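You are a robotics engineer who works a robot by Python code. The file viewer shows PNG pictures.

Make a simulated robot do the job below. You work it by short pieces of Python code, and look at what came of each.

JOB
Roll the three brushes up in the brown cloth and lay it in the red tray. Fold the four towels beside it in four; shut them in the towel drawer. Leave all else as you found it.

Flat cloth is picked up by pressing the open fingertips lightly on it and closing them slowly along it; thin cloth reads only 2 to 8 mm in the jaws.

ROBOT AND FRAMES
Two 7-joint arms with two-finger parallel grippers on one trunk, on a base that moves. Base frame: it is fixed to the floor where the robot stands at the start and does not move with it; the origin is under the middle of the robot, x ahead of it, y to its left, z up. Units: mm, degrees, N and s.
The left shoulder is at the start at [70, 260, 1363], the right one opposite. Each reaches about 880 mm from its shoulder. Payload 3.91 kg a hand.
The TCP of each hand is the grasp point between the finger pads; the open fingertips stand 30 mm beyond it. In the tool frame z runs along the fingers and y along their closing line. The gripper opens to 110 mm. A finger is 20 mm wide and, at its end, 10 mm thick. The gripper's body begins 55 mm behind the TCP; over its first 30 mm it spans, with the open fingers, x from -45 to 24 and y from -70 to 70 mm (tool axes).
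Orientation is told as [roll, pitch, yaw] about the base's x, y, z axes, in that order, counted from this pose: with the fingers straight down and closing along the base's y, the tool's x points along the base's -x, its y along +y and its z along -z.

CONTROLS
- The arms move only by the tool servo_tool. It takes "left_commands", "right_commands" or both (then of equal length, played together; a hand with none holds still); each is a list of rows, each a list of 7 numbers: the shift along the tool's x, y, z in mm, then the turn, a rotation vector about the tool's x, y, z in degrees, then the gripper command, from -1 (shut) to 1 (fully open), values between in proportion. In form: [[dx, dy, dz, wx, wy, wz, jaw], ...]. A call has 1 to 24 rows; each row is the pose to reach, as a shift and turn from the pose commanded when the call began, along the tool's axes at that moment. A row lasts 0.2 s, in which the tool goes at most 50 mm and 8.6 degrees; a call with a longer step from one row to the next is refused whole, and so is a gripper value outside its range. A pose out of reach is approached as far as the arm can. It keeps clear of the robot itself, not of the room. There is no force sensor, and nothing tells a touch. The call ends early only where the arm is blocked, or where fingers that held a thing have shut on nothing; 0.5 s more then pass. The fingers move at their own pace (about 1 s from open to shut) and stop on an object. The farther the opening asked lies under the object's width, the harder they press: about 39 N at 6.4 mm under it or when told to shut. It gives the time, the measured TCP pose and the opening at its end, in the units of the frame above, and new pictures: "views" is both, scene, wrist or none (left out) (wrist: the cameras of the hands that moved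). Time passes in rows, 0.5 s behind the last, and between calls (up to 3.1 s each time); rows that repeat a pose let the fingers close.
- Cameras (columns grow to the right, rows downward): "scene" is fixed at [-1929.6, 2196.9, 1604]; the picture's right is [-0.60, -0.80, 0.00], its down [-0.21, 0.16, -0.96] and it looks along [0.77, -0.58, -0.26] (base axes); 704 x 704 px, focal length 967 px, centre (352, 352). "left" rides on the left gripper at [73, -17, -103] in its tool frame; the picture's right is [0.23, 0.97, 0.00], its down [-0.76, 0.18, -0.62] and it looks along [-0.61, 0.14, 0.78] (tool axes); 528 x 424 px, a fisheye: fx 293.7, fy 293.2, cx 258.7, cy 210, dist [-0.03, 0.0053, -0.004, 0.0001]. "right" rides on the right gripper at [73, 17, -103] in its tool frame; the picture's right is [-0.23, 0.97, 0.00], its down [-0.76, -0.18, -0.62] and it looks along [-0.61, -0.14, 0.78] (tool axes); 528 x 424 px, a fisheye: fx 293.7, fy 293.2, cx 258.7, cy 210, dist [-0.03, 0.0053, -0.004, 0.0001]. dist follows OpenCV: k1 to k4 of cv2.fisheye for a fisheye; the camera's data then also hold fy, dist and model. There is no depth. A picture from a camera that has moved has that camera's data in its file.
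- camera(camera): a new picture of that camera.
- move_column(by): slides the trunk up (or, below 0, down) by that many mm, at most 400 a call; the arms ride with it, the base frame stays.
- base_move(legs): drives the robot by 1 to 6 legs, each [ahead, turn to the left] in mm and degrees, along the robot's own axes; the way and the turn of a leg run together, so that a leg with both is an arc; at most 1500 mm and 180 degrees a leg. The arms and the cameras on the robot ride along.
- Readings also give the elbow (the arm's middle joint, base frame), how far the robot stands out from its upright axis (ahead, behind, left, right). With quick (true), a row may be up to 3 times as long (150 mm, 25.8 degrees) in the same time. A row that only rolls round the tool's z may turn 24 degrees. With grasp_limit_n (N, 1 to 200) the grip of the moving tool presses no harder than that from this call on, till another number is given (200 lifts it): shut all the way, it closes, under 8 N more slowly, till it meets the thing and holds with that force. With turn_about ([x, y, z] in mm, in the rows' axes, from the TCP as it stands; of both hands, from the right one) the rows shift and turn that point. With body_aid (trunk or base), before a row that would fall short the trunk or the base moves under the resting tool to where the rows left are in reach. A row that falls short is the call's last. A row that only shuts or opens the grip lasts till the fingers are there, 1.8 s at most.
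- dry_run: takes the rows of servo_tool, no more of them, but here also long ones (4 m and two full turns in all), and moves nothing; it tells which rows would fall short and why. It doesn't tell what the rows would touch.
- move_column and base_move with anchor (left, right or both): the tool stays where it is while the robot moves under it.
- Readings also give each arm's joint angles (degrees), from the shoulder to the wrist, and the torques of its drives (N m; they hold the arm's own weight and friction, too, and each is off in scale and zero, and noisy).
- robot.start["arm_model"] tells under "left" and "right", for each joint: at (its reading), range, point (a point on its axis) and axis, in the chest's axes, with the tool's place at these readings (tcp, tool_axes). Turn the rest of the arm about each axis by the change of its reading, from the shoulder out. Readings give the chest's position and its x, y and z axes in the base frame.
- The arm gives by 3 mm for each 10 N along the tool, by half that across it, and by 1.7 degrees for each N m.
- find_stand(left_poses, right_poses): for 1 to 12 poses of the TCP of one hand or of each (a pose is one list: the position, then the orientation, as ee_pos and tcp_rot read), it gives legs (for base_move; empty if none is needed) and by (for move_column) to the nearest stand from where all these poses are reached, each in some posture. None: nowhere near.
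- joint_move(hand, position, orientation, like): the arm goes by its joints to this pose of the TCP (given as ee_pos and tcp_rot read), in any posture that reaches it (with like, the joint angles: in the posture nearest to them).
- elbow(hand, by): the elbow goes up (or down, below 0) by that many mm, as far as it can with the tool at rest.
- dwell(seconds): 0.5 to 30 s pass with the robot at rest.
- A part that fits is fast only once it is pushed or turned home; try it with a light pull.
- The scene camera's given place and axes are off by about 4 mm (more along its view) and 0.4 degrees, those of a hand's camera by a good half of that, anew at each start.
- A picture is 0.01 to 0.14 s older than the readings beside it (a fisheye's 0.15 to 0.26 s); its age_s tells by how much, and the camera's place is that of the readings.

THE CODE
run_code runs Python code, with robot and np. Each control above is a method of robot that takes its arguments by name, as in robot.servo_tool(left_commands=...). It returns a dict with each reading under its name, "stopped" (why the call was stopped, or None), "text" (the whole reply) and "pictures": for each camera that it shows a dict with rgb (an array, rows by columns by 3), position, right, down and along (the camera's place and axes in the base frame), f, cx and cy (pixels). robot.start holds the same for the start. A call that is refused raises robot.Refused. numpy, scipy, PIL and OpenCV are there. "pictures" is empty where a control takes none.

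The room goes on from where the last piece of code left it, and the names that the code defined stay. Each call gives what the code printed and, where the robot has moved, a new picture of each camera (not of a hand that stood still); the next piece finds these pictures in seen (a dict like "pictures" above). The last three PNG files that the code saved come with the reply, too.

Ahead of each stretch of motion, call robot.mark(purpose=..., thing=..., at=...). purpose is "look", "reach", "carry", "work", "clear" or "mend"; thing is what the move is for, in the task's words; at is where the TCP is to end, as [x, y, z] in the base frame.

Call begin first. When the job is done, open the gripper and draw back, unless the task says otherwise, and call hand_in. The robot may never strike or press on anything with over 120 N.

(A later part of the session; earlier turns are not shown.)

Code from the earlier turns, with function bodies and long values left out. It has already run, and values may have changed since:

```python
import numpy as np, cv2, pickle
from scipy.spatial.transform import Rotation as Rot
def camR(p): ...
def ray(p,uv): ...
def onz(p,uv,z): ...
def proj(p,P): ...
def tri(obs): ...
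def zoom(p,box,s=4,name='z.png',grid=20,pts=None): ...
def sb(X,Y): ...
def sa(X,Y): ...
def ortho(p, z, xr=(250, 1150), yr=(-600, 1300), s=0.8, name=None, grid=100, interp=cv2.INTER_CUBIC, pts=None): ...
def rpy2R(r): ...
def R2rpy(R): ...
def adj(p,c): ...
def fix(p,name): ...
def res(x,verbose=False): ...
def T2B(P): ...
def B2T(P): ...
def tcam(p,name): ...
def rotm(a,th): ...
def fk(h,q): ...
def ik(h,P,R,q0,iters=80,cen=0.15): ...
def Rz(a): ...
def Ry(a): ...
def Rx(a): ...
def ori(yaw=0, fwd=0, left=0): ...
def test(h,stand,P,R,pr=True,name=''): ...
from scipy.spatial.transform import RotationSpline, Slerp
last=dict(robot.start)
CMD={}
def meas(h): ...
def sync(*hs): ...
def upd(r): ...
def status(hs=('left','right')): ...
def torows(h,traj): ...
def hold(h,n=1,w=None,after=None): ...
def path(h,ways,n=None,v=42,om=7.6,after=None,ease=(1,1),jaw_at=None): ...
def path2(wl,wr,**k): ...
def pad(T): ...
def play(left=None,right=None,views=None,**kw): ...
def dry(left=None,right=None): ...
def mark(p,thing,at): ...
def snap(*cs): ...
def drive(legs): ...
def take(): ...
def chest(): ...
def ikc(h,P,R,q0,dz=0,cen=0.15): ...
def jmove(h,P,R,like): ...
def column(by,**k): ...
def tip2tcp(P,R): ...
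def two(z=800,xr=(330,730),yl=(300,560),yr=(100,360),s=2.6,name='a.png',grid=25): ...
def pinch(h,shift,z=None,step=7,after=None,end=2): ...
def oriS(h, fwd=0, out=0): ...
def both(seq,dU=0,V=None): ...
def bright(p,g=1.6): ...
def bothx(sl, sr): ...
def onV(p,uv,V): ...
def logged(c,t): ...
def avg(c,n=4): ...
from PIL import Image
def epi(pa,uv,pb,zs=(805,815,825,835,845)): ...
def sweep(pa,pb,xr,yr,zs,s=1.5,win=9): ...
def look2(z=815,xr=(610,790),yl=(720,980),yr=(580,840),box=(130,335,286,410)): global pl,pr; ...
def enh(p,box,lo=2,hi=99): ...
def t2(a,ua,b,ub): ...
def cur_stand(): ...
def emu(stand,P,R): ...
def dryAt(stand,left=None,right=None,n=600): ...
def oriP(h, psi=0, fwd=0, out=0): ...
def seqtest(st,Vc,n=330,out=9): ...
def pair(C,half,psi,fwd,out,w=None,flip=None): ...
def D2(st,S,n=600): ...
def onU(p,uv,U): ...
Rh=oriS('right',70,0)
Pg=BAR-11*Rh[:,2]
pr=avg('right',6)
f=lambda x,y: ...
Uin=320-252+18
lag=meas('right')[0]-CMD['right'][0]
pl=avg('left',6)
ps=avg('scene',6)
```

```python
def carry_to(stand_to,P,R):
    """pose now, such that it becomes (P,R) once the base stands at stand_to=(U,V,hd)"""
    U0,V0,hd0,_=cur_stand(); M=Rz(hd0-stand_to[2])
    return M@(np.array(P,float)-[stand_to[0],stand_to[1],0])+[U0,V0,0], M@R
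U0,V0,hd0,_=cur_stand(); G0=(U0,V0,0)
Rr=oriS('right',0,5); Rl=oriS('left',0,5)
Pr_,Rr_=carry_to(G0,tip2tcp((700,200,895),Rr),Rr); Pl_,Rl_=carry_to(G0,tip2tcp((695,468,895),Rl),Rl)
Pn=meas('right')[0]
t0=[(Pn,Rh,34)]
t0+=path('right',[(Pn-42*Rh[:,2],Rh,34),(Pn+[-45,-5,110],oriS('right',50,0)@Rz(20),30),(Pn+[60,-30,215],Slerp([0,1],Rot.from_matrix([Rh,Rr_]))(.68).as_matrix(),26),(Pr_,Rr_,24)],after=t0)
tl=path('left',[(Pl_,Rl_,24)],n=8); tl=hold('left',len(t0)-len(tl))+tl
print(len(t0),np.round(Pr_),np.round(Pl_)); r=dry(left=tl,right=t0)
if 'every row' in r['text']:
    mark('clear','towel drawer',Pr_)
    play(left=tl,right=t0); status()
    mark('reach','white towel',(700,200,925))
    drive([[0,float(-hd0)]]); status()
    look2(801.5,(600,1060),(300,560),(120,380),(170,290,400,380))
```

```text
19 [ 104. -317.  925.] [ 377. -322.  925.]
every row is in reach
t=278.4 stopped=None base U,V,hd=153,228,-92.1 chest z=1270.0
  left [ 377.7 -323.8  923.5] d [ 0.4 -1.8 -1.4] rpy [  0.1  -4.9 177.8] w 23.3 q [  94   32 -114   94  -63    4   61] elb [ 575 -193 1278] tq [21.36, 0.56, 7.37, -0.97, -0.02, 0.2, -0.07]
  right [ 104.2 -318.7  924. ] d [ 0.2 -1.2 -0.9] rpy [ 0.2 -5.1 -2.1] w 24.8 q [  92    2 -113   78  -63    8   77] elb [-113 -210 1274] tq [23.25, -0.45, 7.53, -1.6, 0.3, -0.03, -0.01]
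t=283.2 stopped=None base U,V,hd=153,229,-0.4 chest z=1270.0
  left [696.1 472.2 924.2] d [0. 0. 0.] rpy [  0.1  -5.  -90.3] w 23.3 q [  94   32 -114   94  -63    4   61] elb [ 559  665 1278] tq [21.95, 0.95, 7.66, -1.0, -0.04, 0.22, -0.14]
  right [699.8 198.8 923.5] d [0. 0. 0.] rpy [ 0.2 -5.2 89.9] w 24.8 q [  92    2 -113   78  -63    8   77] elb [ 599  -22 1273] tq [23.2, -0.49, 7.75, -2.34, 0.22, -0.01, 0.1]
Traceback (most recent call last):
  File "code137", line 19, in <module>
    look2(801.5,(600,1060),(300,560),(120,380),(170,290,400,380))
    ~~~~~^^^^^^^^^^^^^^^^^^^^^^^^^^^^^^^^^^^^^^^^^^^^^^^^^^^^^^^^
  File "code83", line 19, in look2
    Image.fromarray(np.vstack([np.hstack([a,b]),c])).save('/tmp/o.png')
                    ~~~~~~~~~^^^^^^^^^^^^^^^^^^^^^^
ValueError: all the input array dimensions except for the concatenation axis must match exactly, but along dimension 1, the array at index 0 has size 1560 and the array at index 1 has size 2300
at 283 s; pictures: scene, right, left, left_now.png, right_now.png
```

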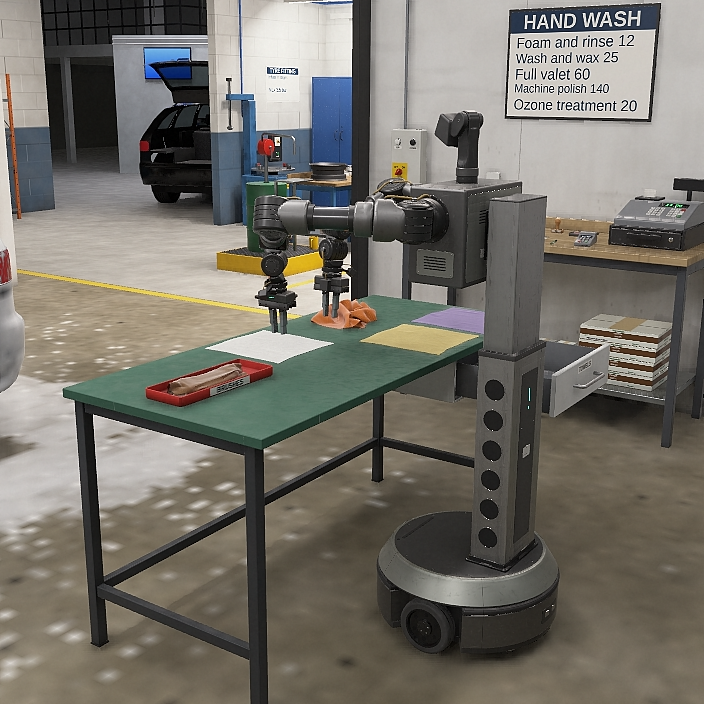

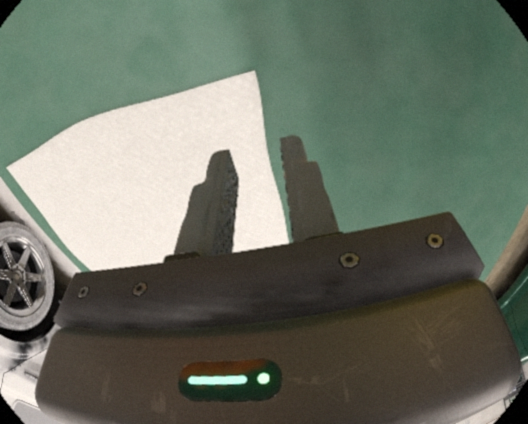

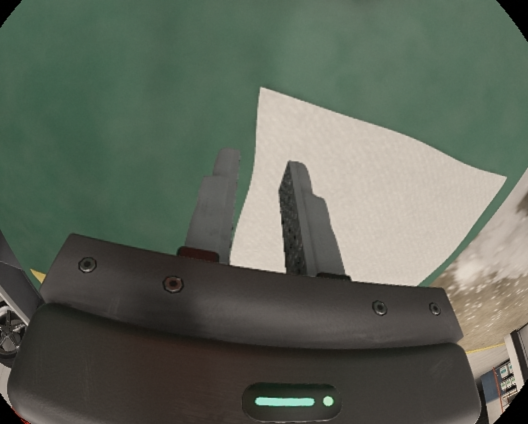

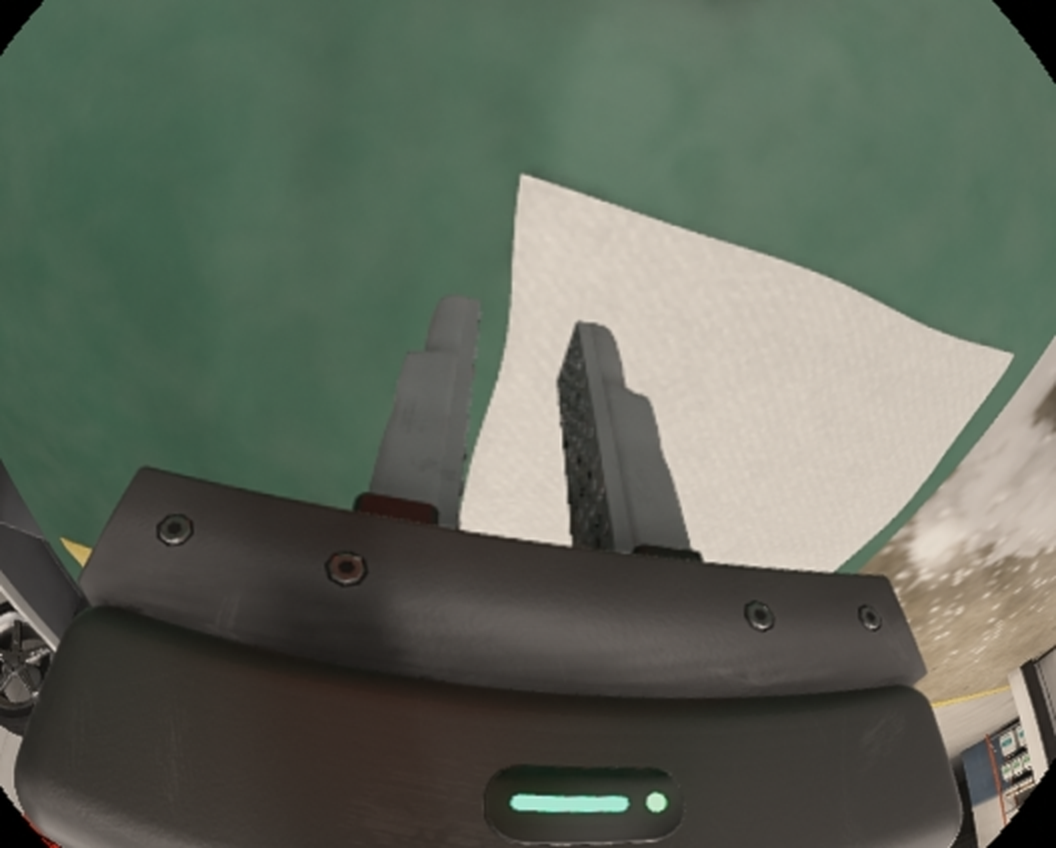

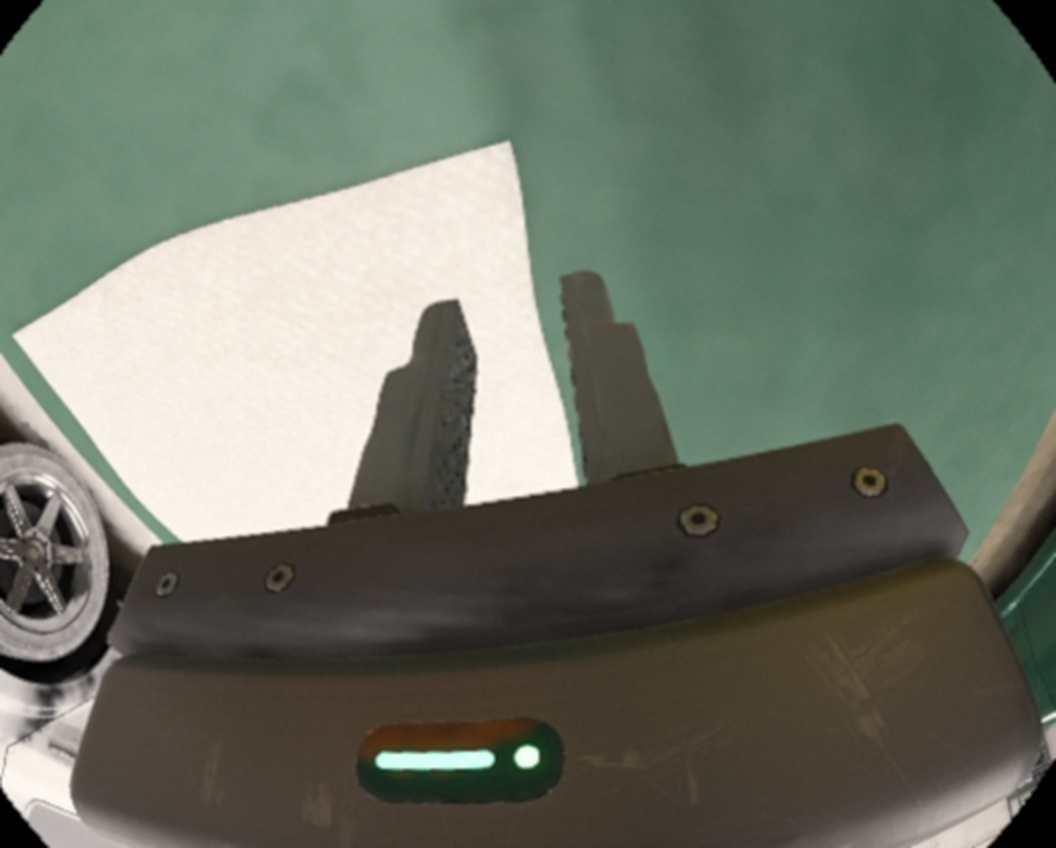

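```python
def look(z=801.5,xr=(600,1060),yr=(120,560),s=1.6,box=None,grid=50,raw=False,yl=None,g=(1.2,1.0)):
    global pl,pr,ps
    pr=avg('right',6); pl=avg('left',6); ps=avg('scene',6)
    a=ortho(bright(pl,g[0]),z,xr=xr,yr=yl or yr,s=s,grid=grid); b=ortho(bright(pr,g[1]),z,xr=xr,yr=yr,s=s,grid=grid)
    im=np.hstack([a,b])
    if box:
        c=zoom(ps,box,s=max(1,int(im.shape[1]/(box[2]-box[0]))),name=None)
        c=np.pad(c,((0,0),(0,im.shape[1]-c.shape[1]),(0,0))); im=np.vstack([im,c])
    Image.fromarray(im).save('/tmp/o.png')
    if raw:
        for c,p in [('left',bright(pl,g[0])),('right',pr)]:
            Image.fromarray(p['rgb']).resize((1056,848),Image.LANCZOS).save(f'/tmp/{c}_now.png')
look()
print(np.round(onz(pl,np.array([[521,174],[1014,354],[515,230]])/2-.25,801.3),1))
print(np.round(onz(pr,np.array([[511,141],[13,334],[520,190]])/2-.25,801.3),1))
```

```text
[[690.5 483.2 801.3]
 [992.5 480.9 801.3]
 [693.6 459.  801.3]]
[[696.2 181.9 801.3]
 [997.  180.2 801.3]
 [697.6 202.8 801.3]]
at 283 s; pictures: o.png
```

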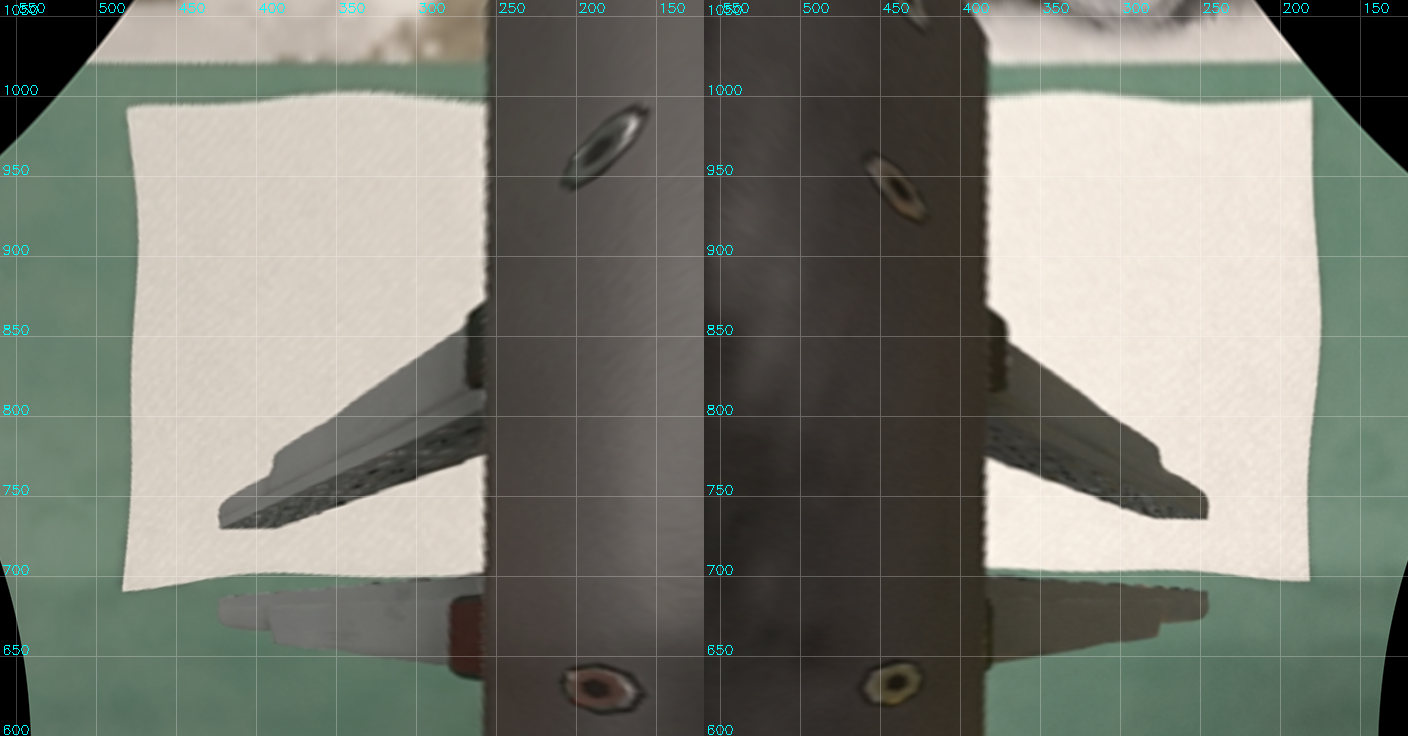

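```python
def corner_pinch(eL,eR,thing,w=24,z=800.0,sh=7,out=3,inside=3.5):
    # eL,eR: (U of the near edge, V of the finger)
    a=[(e[0]+inside+w/2,e[1]) for e in(eL,eR)]
    wl,wr=bothx(*[[(u,v,822,0,out,w),(u,v,z,0,out,w)] for u,v in a])
    tl,tr=path2(wl,wr,v=26)
    tl+=pinch('left',(sh,0,0),step=4,after=tl,end=1); tr+=pinch('right',(sh,0,0),step=4,after=tr,end=1)
    r=dry(left=tl,right=tr); assert 'every row' in r['text']
    mark('reach',thing,(a[0][0],a[0][1],z+30))
    play(left=tl,right=tr); status()
    return [(u+sh,v) for u,v in a]
A=corner_pinch((692,469),(697,196),'white towel')
wl,wr=bothx([(A[0][0]-20,A[0][1]+1,835,-4,3)],[(A[1][0]-20,A[1][1]-1,835,-4,3)])
if min(last['left_grip_width'],last['right_grip_width'])>1.0:
    mark('work','white towel',wl[-1][0])
    tl,tr=path2(wl,wr,v=20); play(left=tl,right=tr); status()
look(raw=True)
```

```text
every row is in reach
t=285.6 stopped=None base U,V,hd=153,229,-0.4 chest z=1270.0
  left [713.9 469.  832.1] d [-0.6 -1.5  2.1] rpy [  0.1  -3.  -89.8] w 1.9 q [  83   26 -116   79  -58    1   54] elb [ 571  628 1215] tq [19.74, 1.49, 4.42, -1.33, -0.08, 0.0, -0.13]
  right [718.2 195.  831.9] d [-1.3  0.5  1.9] rpy [-0.1 -3.  89.9] w 1.5 q [  82   -3 -119   61  -58    8   68] elb [ 591   13 1206] tq [21.75, -1.73, 4.78, -2.33, 0.01, -0.25, 0.03]
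t=286.9 stopped=None base U,V,hd=153,229,-0.4 chest z=1270.0
  left [697.  471.3 864.6] d [ 0.4 -0.3 -0.3] rpy [ -3.8  -2.9 -89.6] w 1.9 q [  87   28 -116   84  -62    5   58] elb [ 571  638 1239] tq [21.2, 0.72, 6.22, -1.11, -0.26, 0.32, -0.08]
  right [701.9 193.  865.1] d [ 0.3 -0.4  0.2] rpy [ 3.9 -3.  89.7] w 0.7 q [  86   -2 -118   67  -62   12   71] elb [ 596    3 1232] tq [22.73, -1.99, 6.4, -2.76, 0.22, 0.13, 0.02]
at 287 s; pictures: scene, right, left, o.png, left_now.png, right_now.png
```

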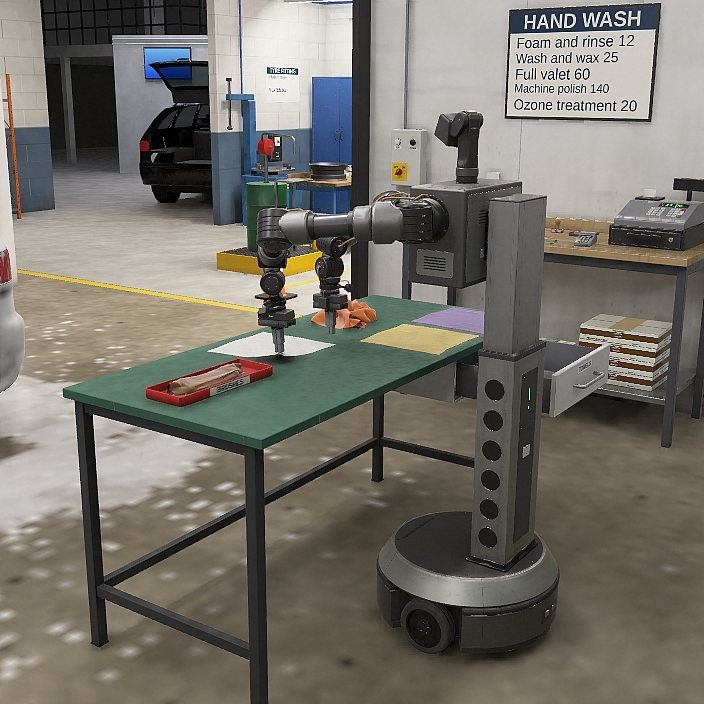

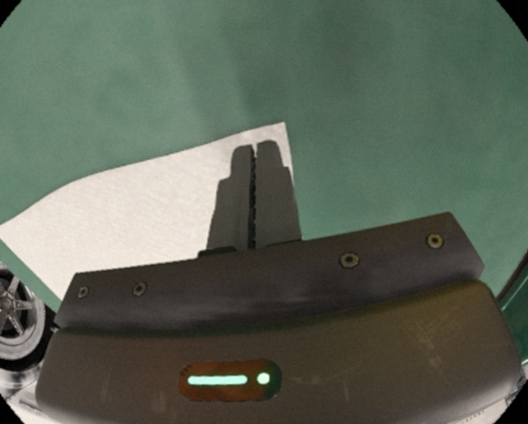

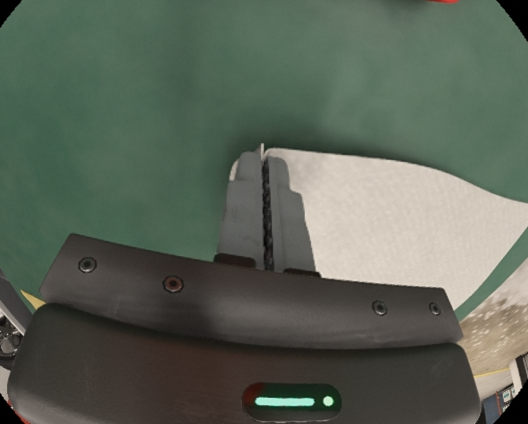

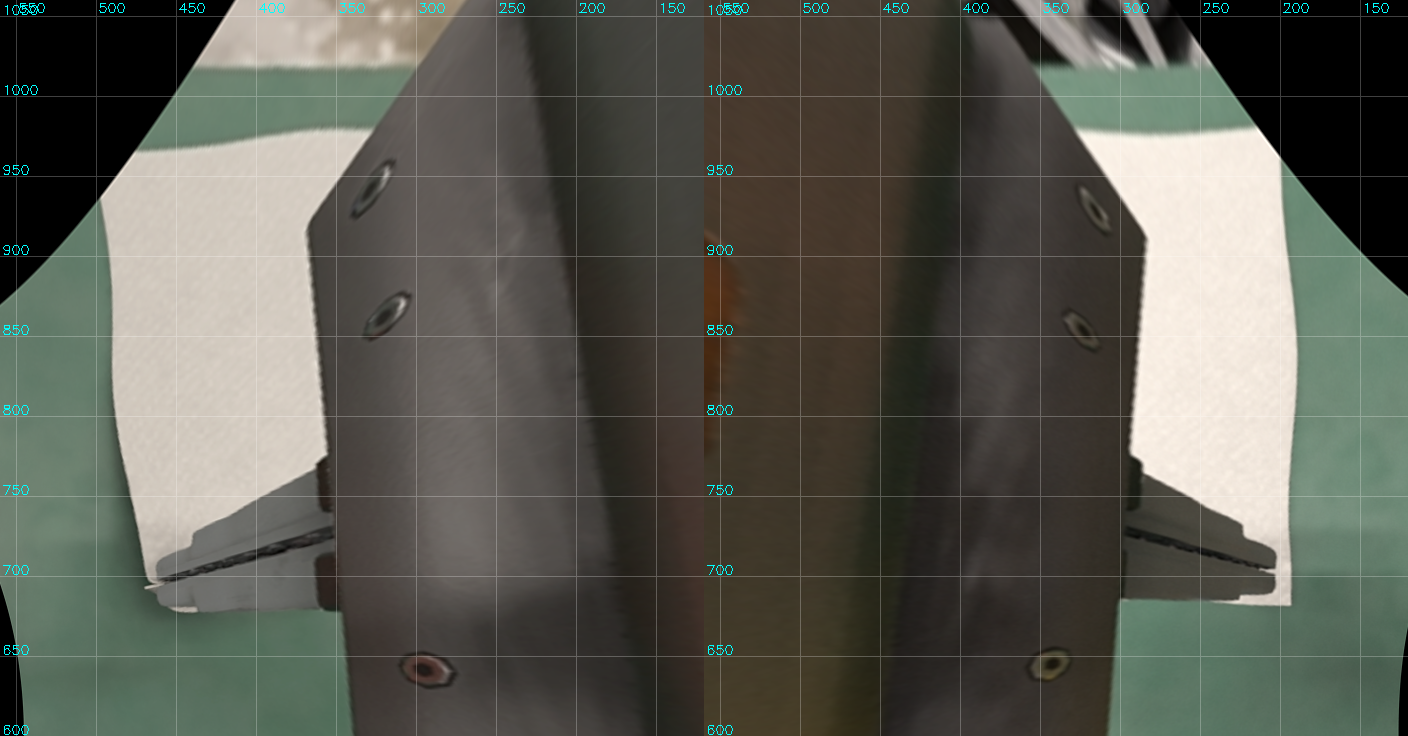

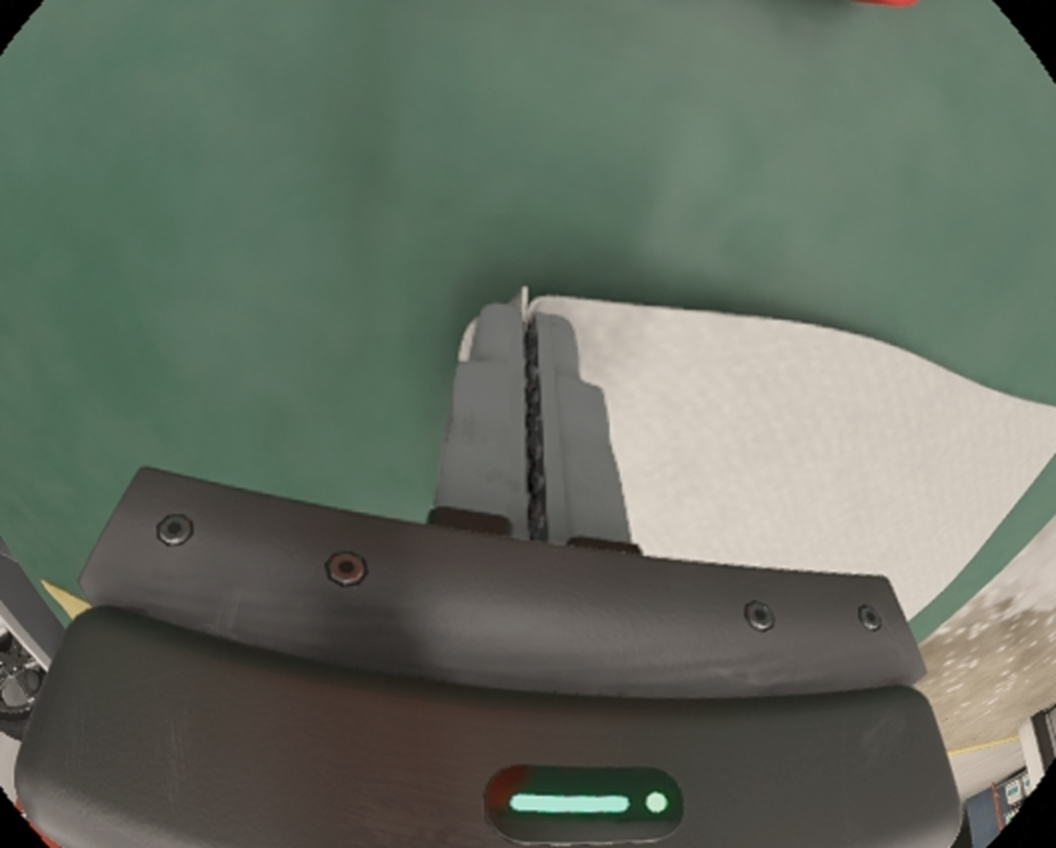

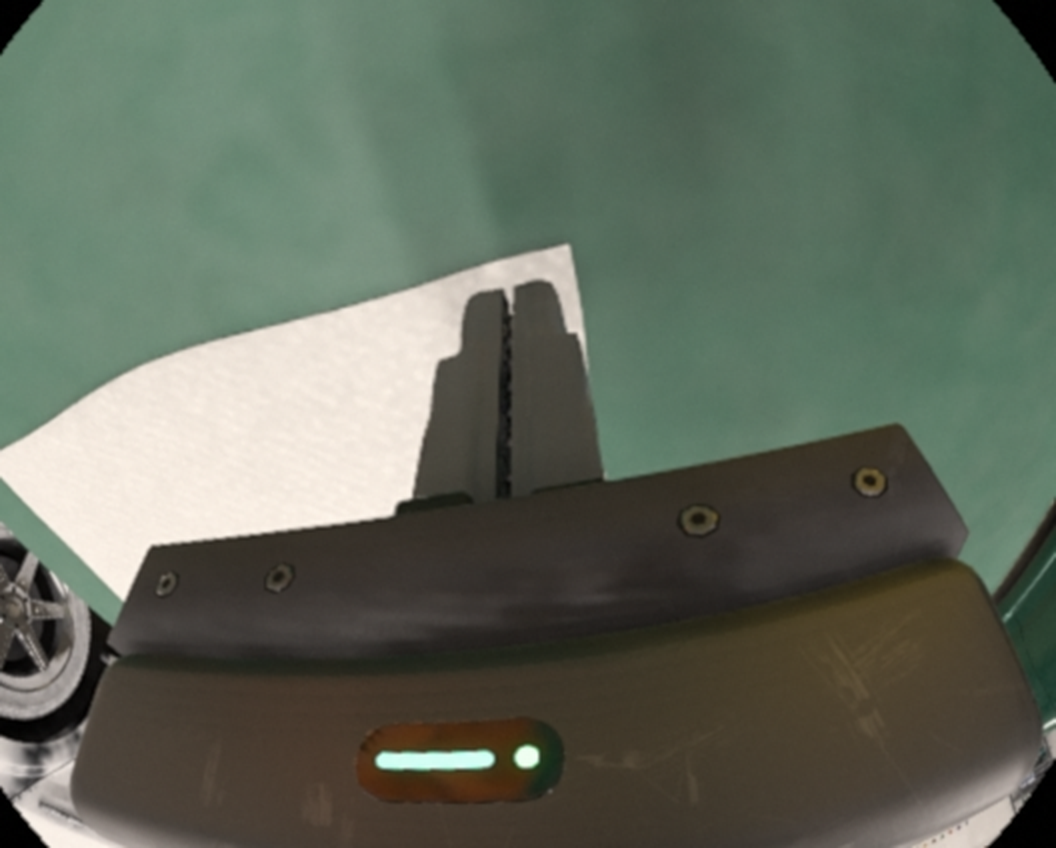

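```python
c=onz(pr,np.array([[569,243],[581,320]])/2-.25,801.5); print(np.round(c,1))
def one_pinch(h,e,thing,w=30,z=799.7,sh=8,out=3,inside=3.5,purpose='reach',zup=818):
    u,v=e[0]+inside+w/2,e[1]; R=oriS(h,0,out)
    t=path(h,[(tip2tcp((u,v,zup),R),R,w),(tip2tcp((u,v,z),R),R,w)],v=14)
    t+=hold(h,1,after=t)
    t+=pinch(h,(sh,0,0),step=4,after=t,end=1)
    r=dry(**{h:t}); assert 'every row' in r['text']
    mark(purpose,thing,(u,v,z+30)); play(**{h:t}); status((h,))
    return (u+sh,v)
A[1]=one_pinch('right',(c[0][0]+.5,c[0][1]+15),'white towel',purpose='mend')
pr=avg('right',6); zoom(pr,(200,110,330,210),s=8,name='/tmp/z.png',grid=10);
```

```text
[[681.3 193.  801.5]
 [682.6 221.2 801.5]]
every row is in reach
t=290.0 stopped=None base U,V,hd=153,229,-0.4 chest z=1270.0
  right [708.5 207.  831.9] d [0.1 0.6 2.2] rpy [-0.1 -3.  89.9] w 1.5 q [  83   -4 -119   63  -58    7   70] elb [ 590   20 1207] tq [21.27, -0.83, 5.06, -2.15, -0.23, -0.16, 0.11]
at 290 s; pictures: scene, right, z.png
```

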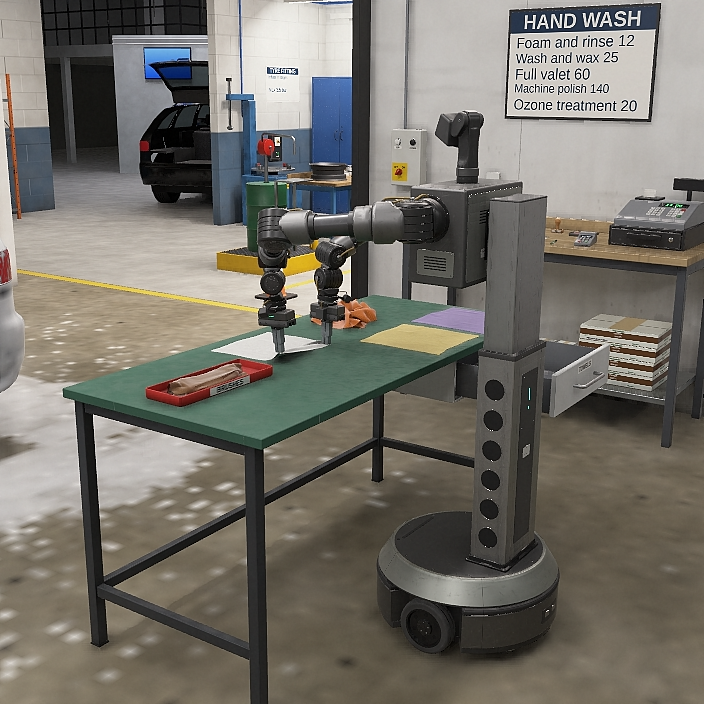

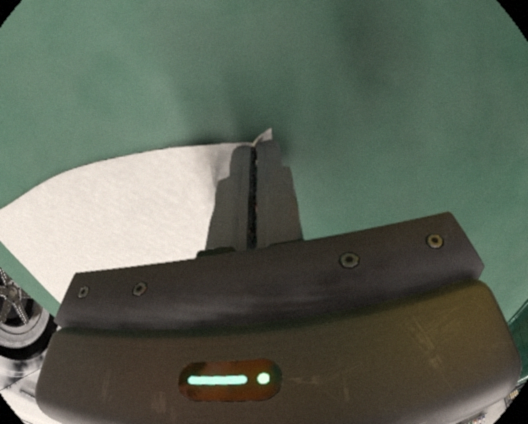

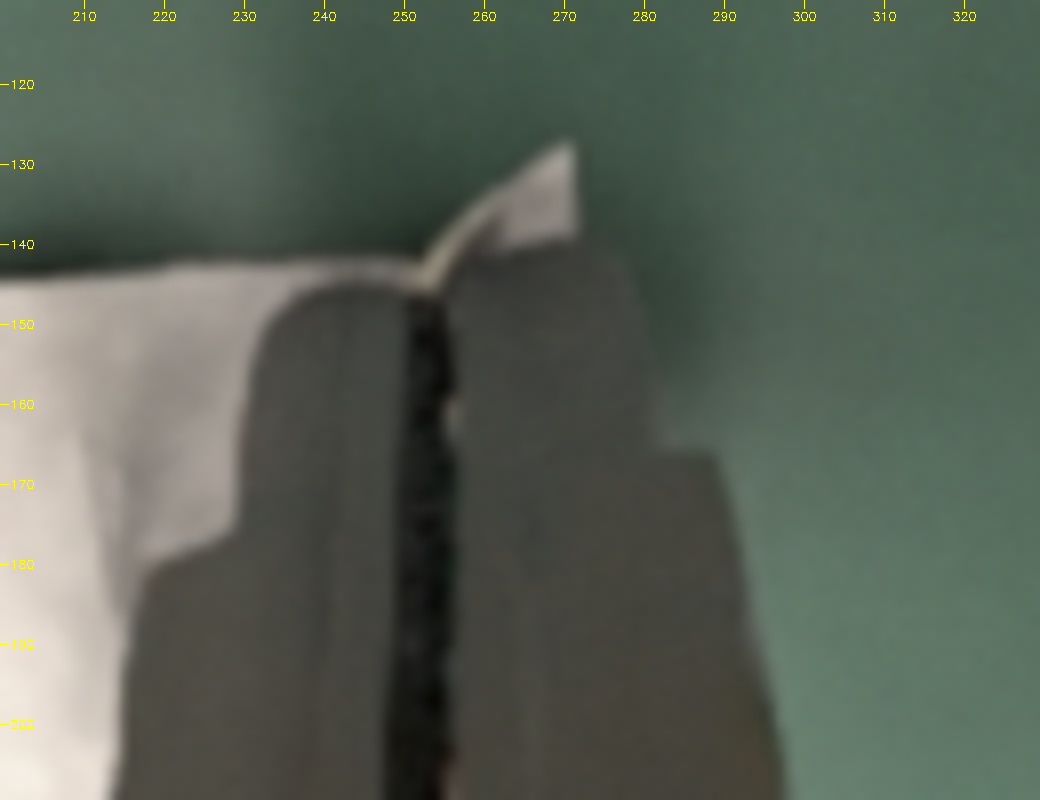

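```python
wl,wr=bothx([(680,469,850,-6,3)],[(684,201,850,-6,3)])
mark('work','white towel',(500,335,980))
tl,tr=path2(wl,wr,v=20,ease=(1,0)); play(left=tl,right=tr); status()
if min(last['left_grip_width'],last['right_grip_width'])>1.0:
    wl,wr=bothx([(600,469,885,-15,3),(500,469,935,-22,3)],[(603,198,885,-15,3),(503,198,935,-22,3)])
    tl,tr=path2(wl,wr,v=26); r=dry(left=tl,right=tr); assert 'every row' in r['text']
    play(left=tl,right=tr); status()
look(xr=(440,900),box=(200,260,440,400))
```

```text
t=291.4 stopped=None base U,V,hd=153,229,-0.4 chest z=1270.0
  left [683.2 469.8 880.3] d [ 0.1 -0.7  0.5] rpy [ -5.9  -3.1 -89.9] w 1.9 q [  89   29 -115   87  -64    7   59] elb [ 569  644 1248] tq [21.81, 1.26, 5.28, -1.71, -0.85, 0.16, -0.11]
  right [686.9 199.9 879.7] d [-0.3  0.5 -0.1] rpy [ 5.8 -3.3 89.6] w 1.5 q [  87   -1 -115   70  -64   12   73] elb [ 597   -1 1238] tq [24.02, 0.49, 6.28, -2.03, -0.71, -0.19, 0.01]
every row is in reach
t=293.6 stopped=None base U,V,hd=153,229,-0.4 chest z=1269.6
  left [511.6 469.6 963. ] d [ 0.4 -1.   0.2] rpy [-22.   -3.2 -88.6] w 1.5 q [  98   38 -115  123  -69   17   84] elb [ 539  696 1298] tq [17.28, 0.87, 4.75, 0.03, -1.31, 0.47, -0.07]
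  right [514.1 196.6 963.3] d [-0.1  0.1  0.5] rpy [21.6 -3.3 88.7] w 1.5 q [  92    7 -105  108  -67   18  102] elb [ 599  -51 1278] tq [20.6, 0.84, 6.81, -0.29, -1.05, 0.64, 0.11]
at 294 s; pictures: scene, right, left, o.png
```

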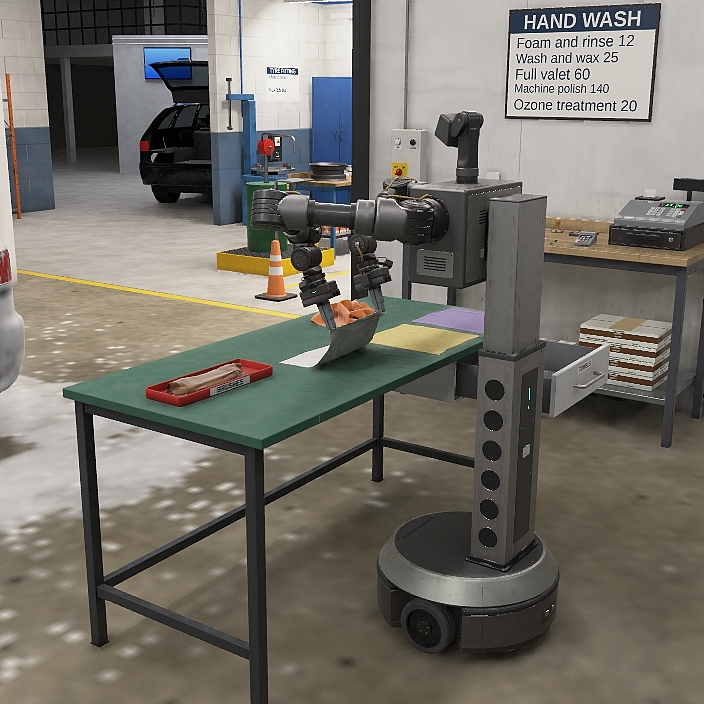

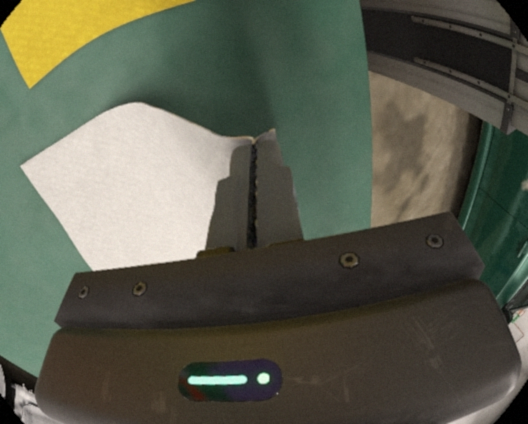

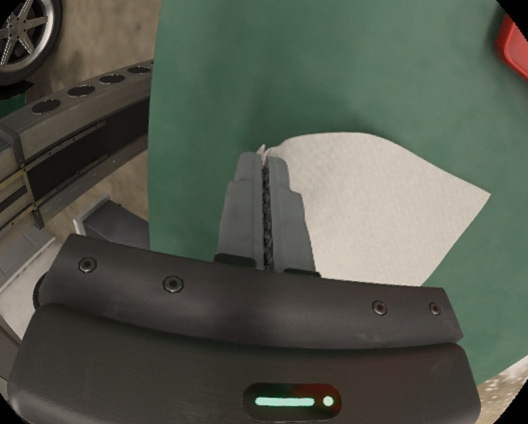

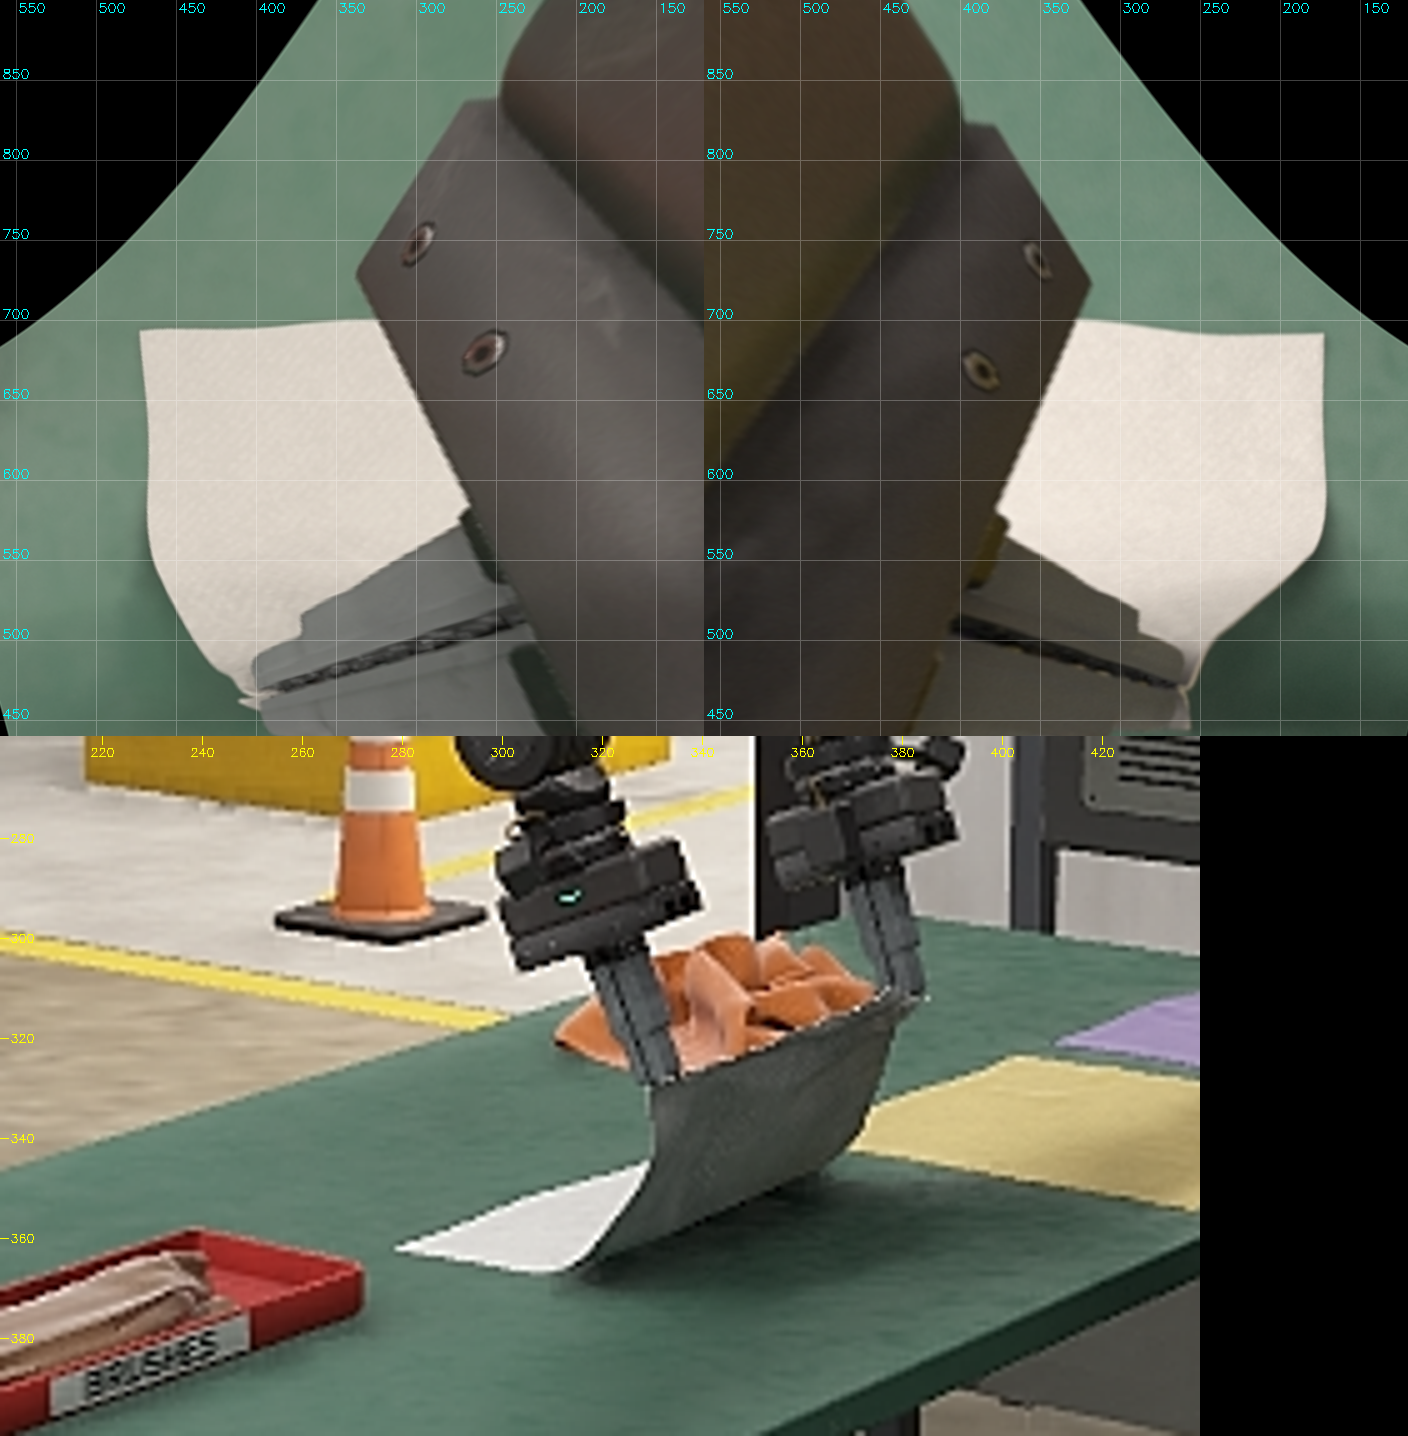

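```python
wl,wr=bothx([(540,464,912,-22,3),(610,460,872,-24,3),(663,459,813,-25,3)],[(538,193,912,-22,3),(604,189,872,-24,3),(655,188,813,-25,3)])
tl,tr=path2(wl,wr,v=24)
wl2,wr2=bothx([(695,459,813,-22,3)],[(690,188,813,-22,3)])
a,b=path2(wl2,wr2,after=(tl,tr))
r=dry(left=tl+a,right=tr+b); assert 'every row' in r['text']
mark('work','white towel',(672,325,840))
play(left=tl,right=tr); status()
look(xr=(500,760),yr=(130,330),yl=(320,520),s=3,grid=25,box=(250,290,400,380),raw=True)
```

```text
every row is in reach
t=296.6 stopped=None base U,V,hd=153,229,-0.4 chest z=1269.6
  left [675.8 459.5 840.7] d [ 0.1 -1.1  0.5] rpy [-25.1  -2.8 -88.8] w 1.5 q [  84   14 -126   60  -69   34   47] elb [ 593  555 1213] tq [23.6, 2.44, 1.83, -2.65, -1.25, -0.1, 0.01]
  right [667.  187.4 840.8] d [-0.6  0.9  0.6] rpy [24.7 -3.2 88.5] w 1.5 q [  82  -10 -129   46  -65   42   60] elb [ 583   55 1200] tq [23.24, -0.41, 2.73, -3.72, -1.19, 0.04, -0.09]
at 297 s; pictures: scene, right, left, o.png, left_now.png, right_now.png
```

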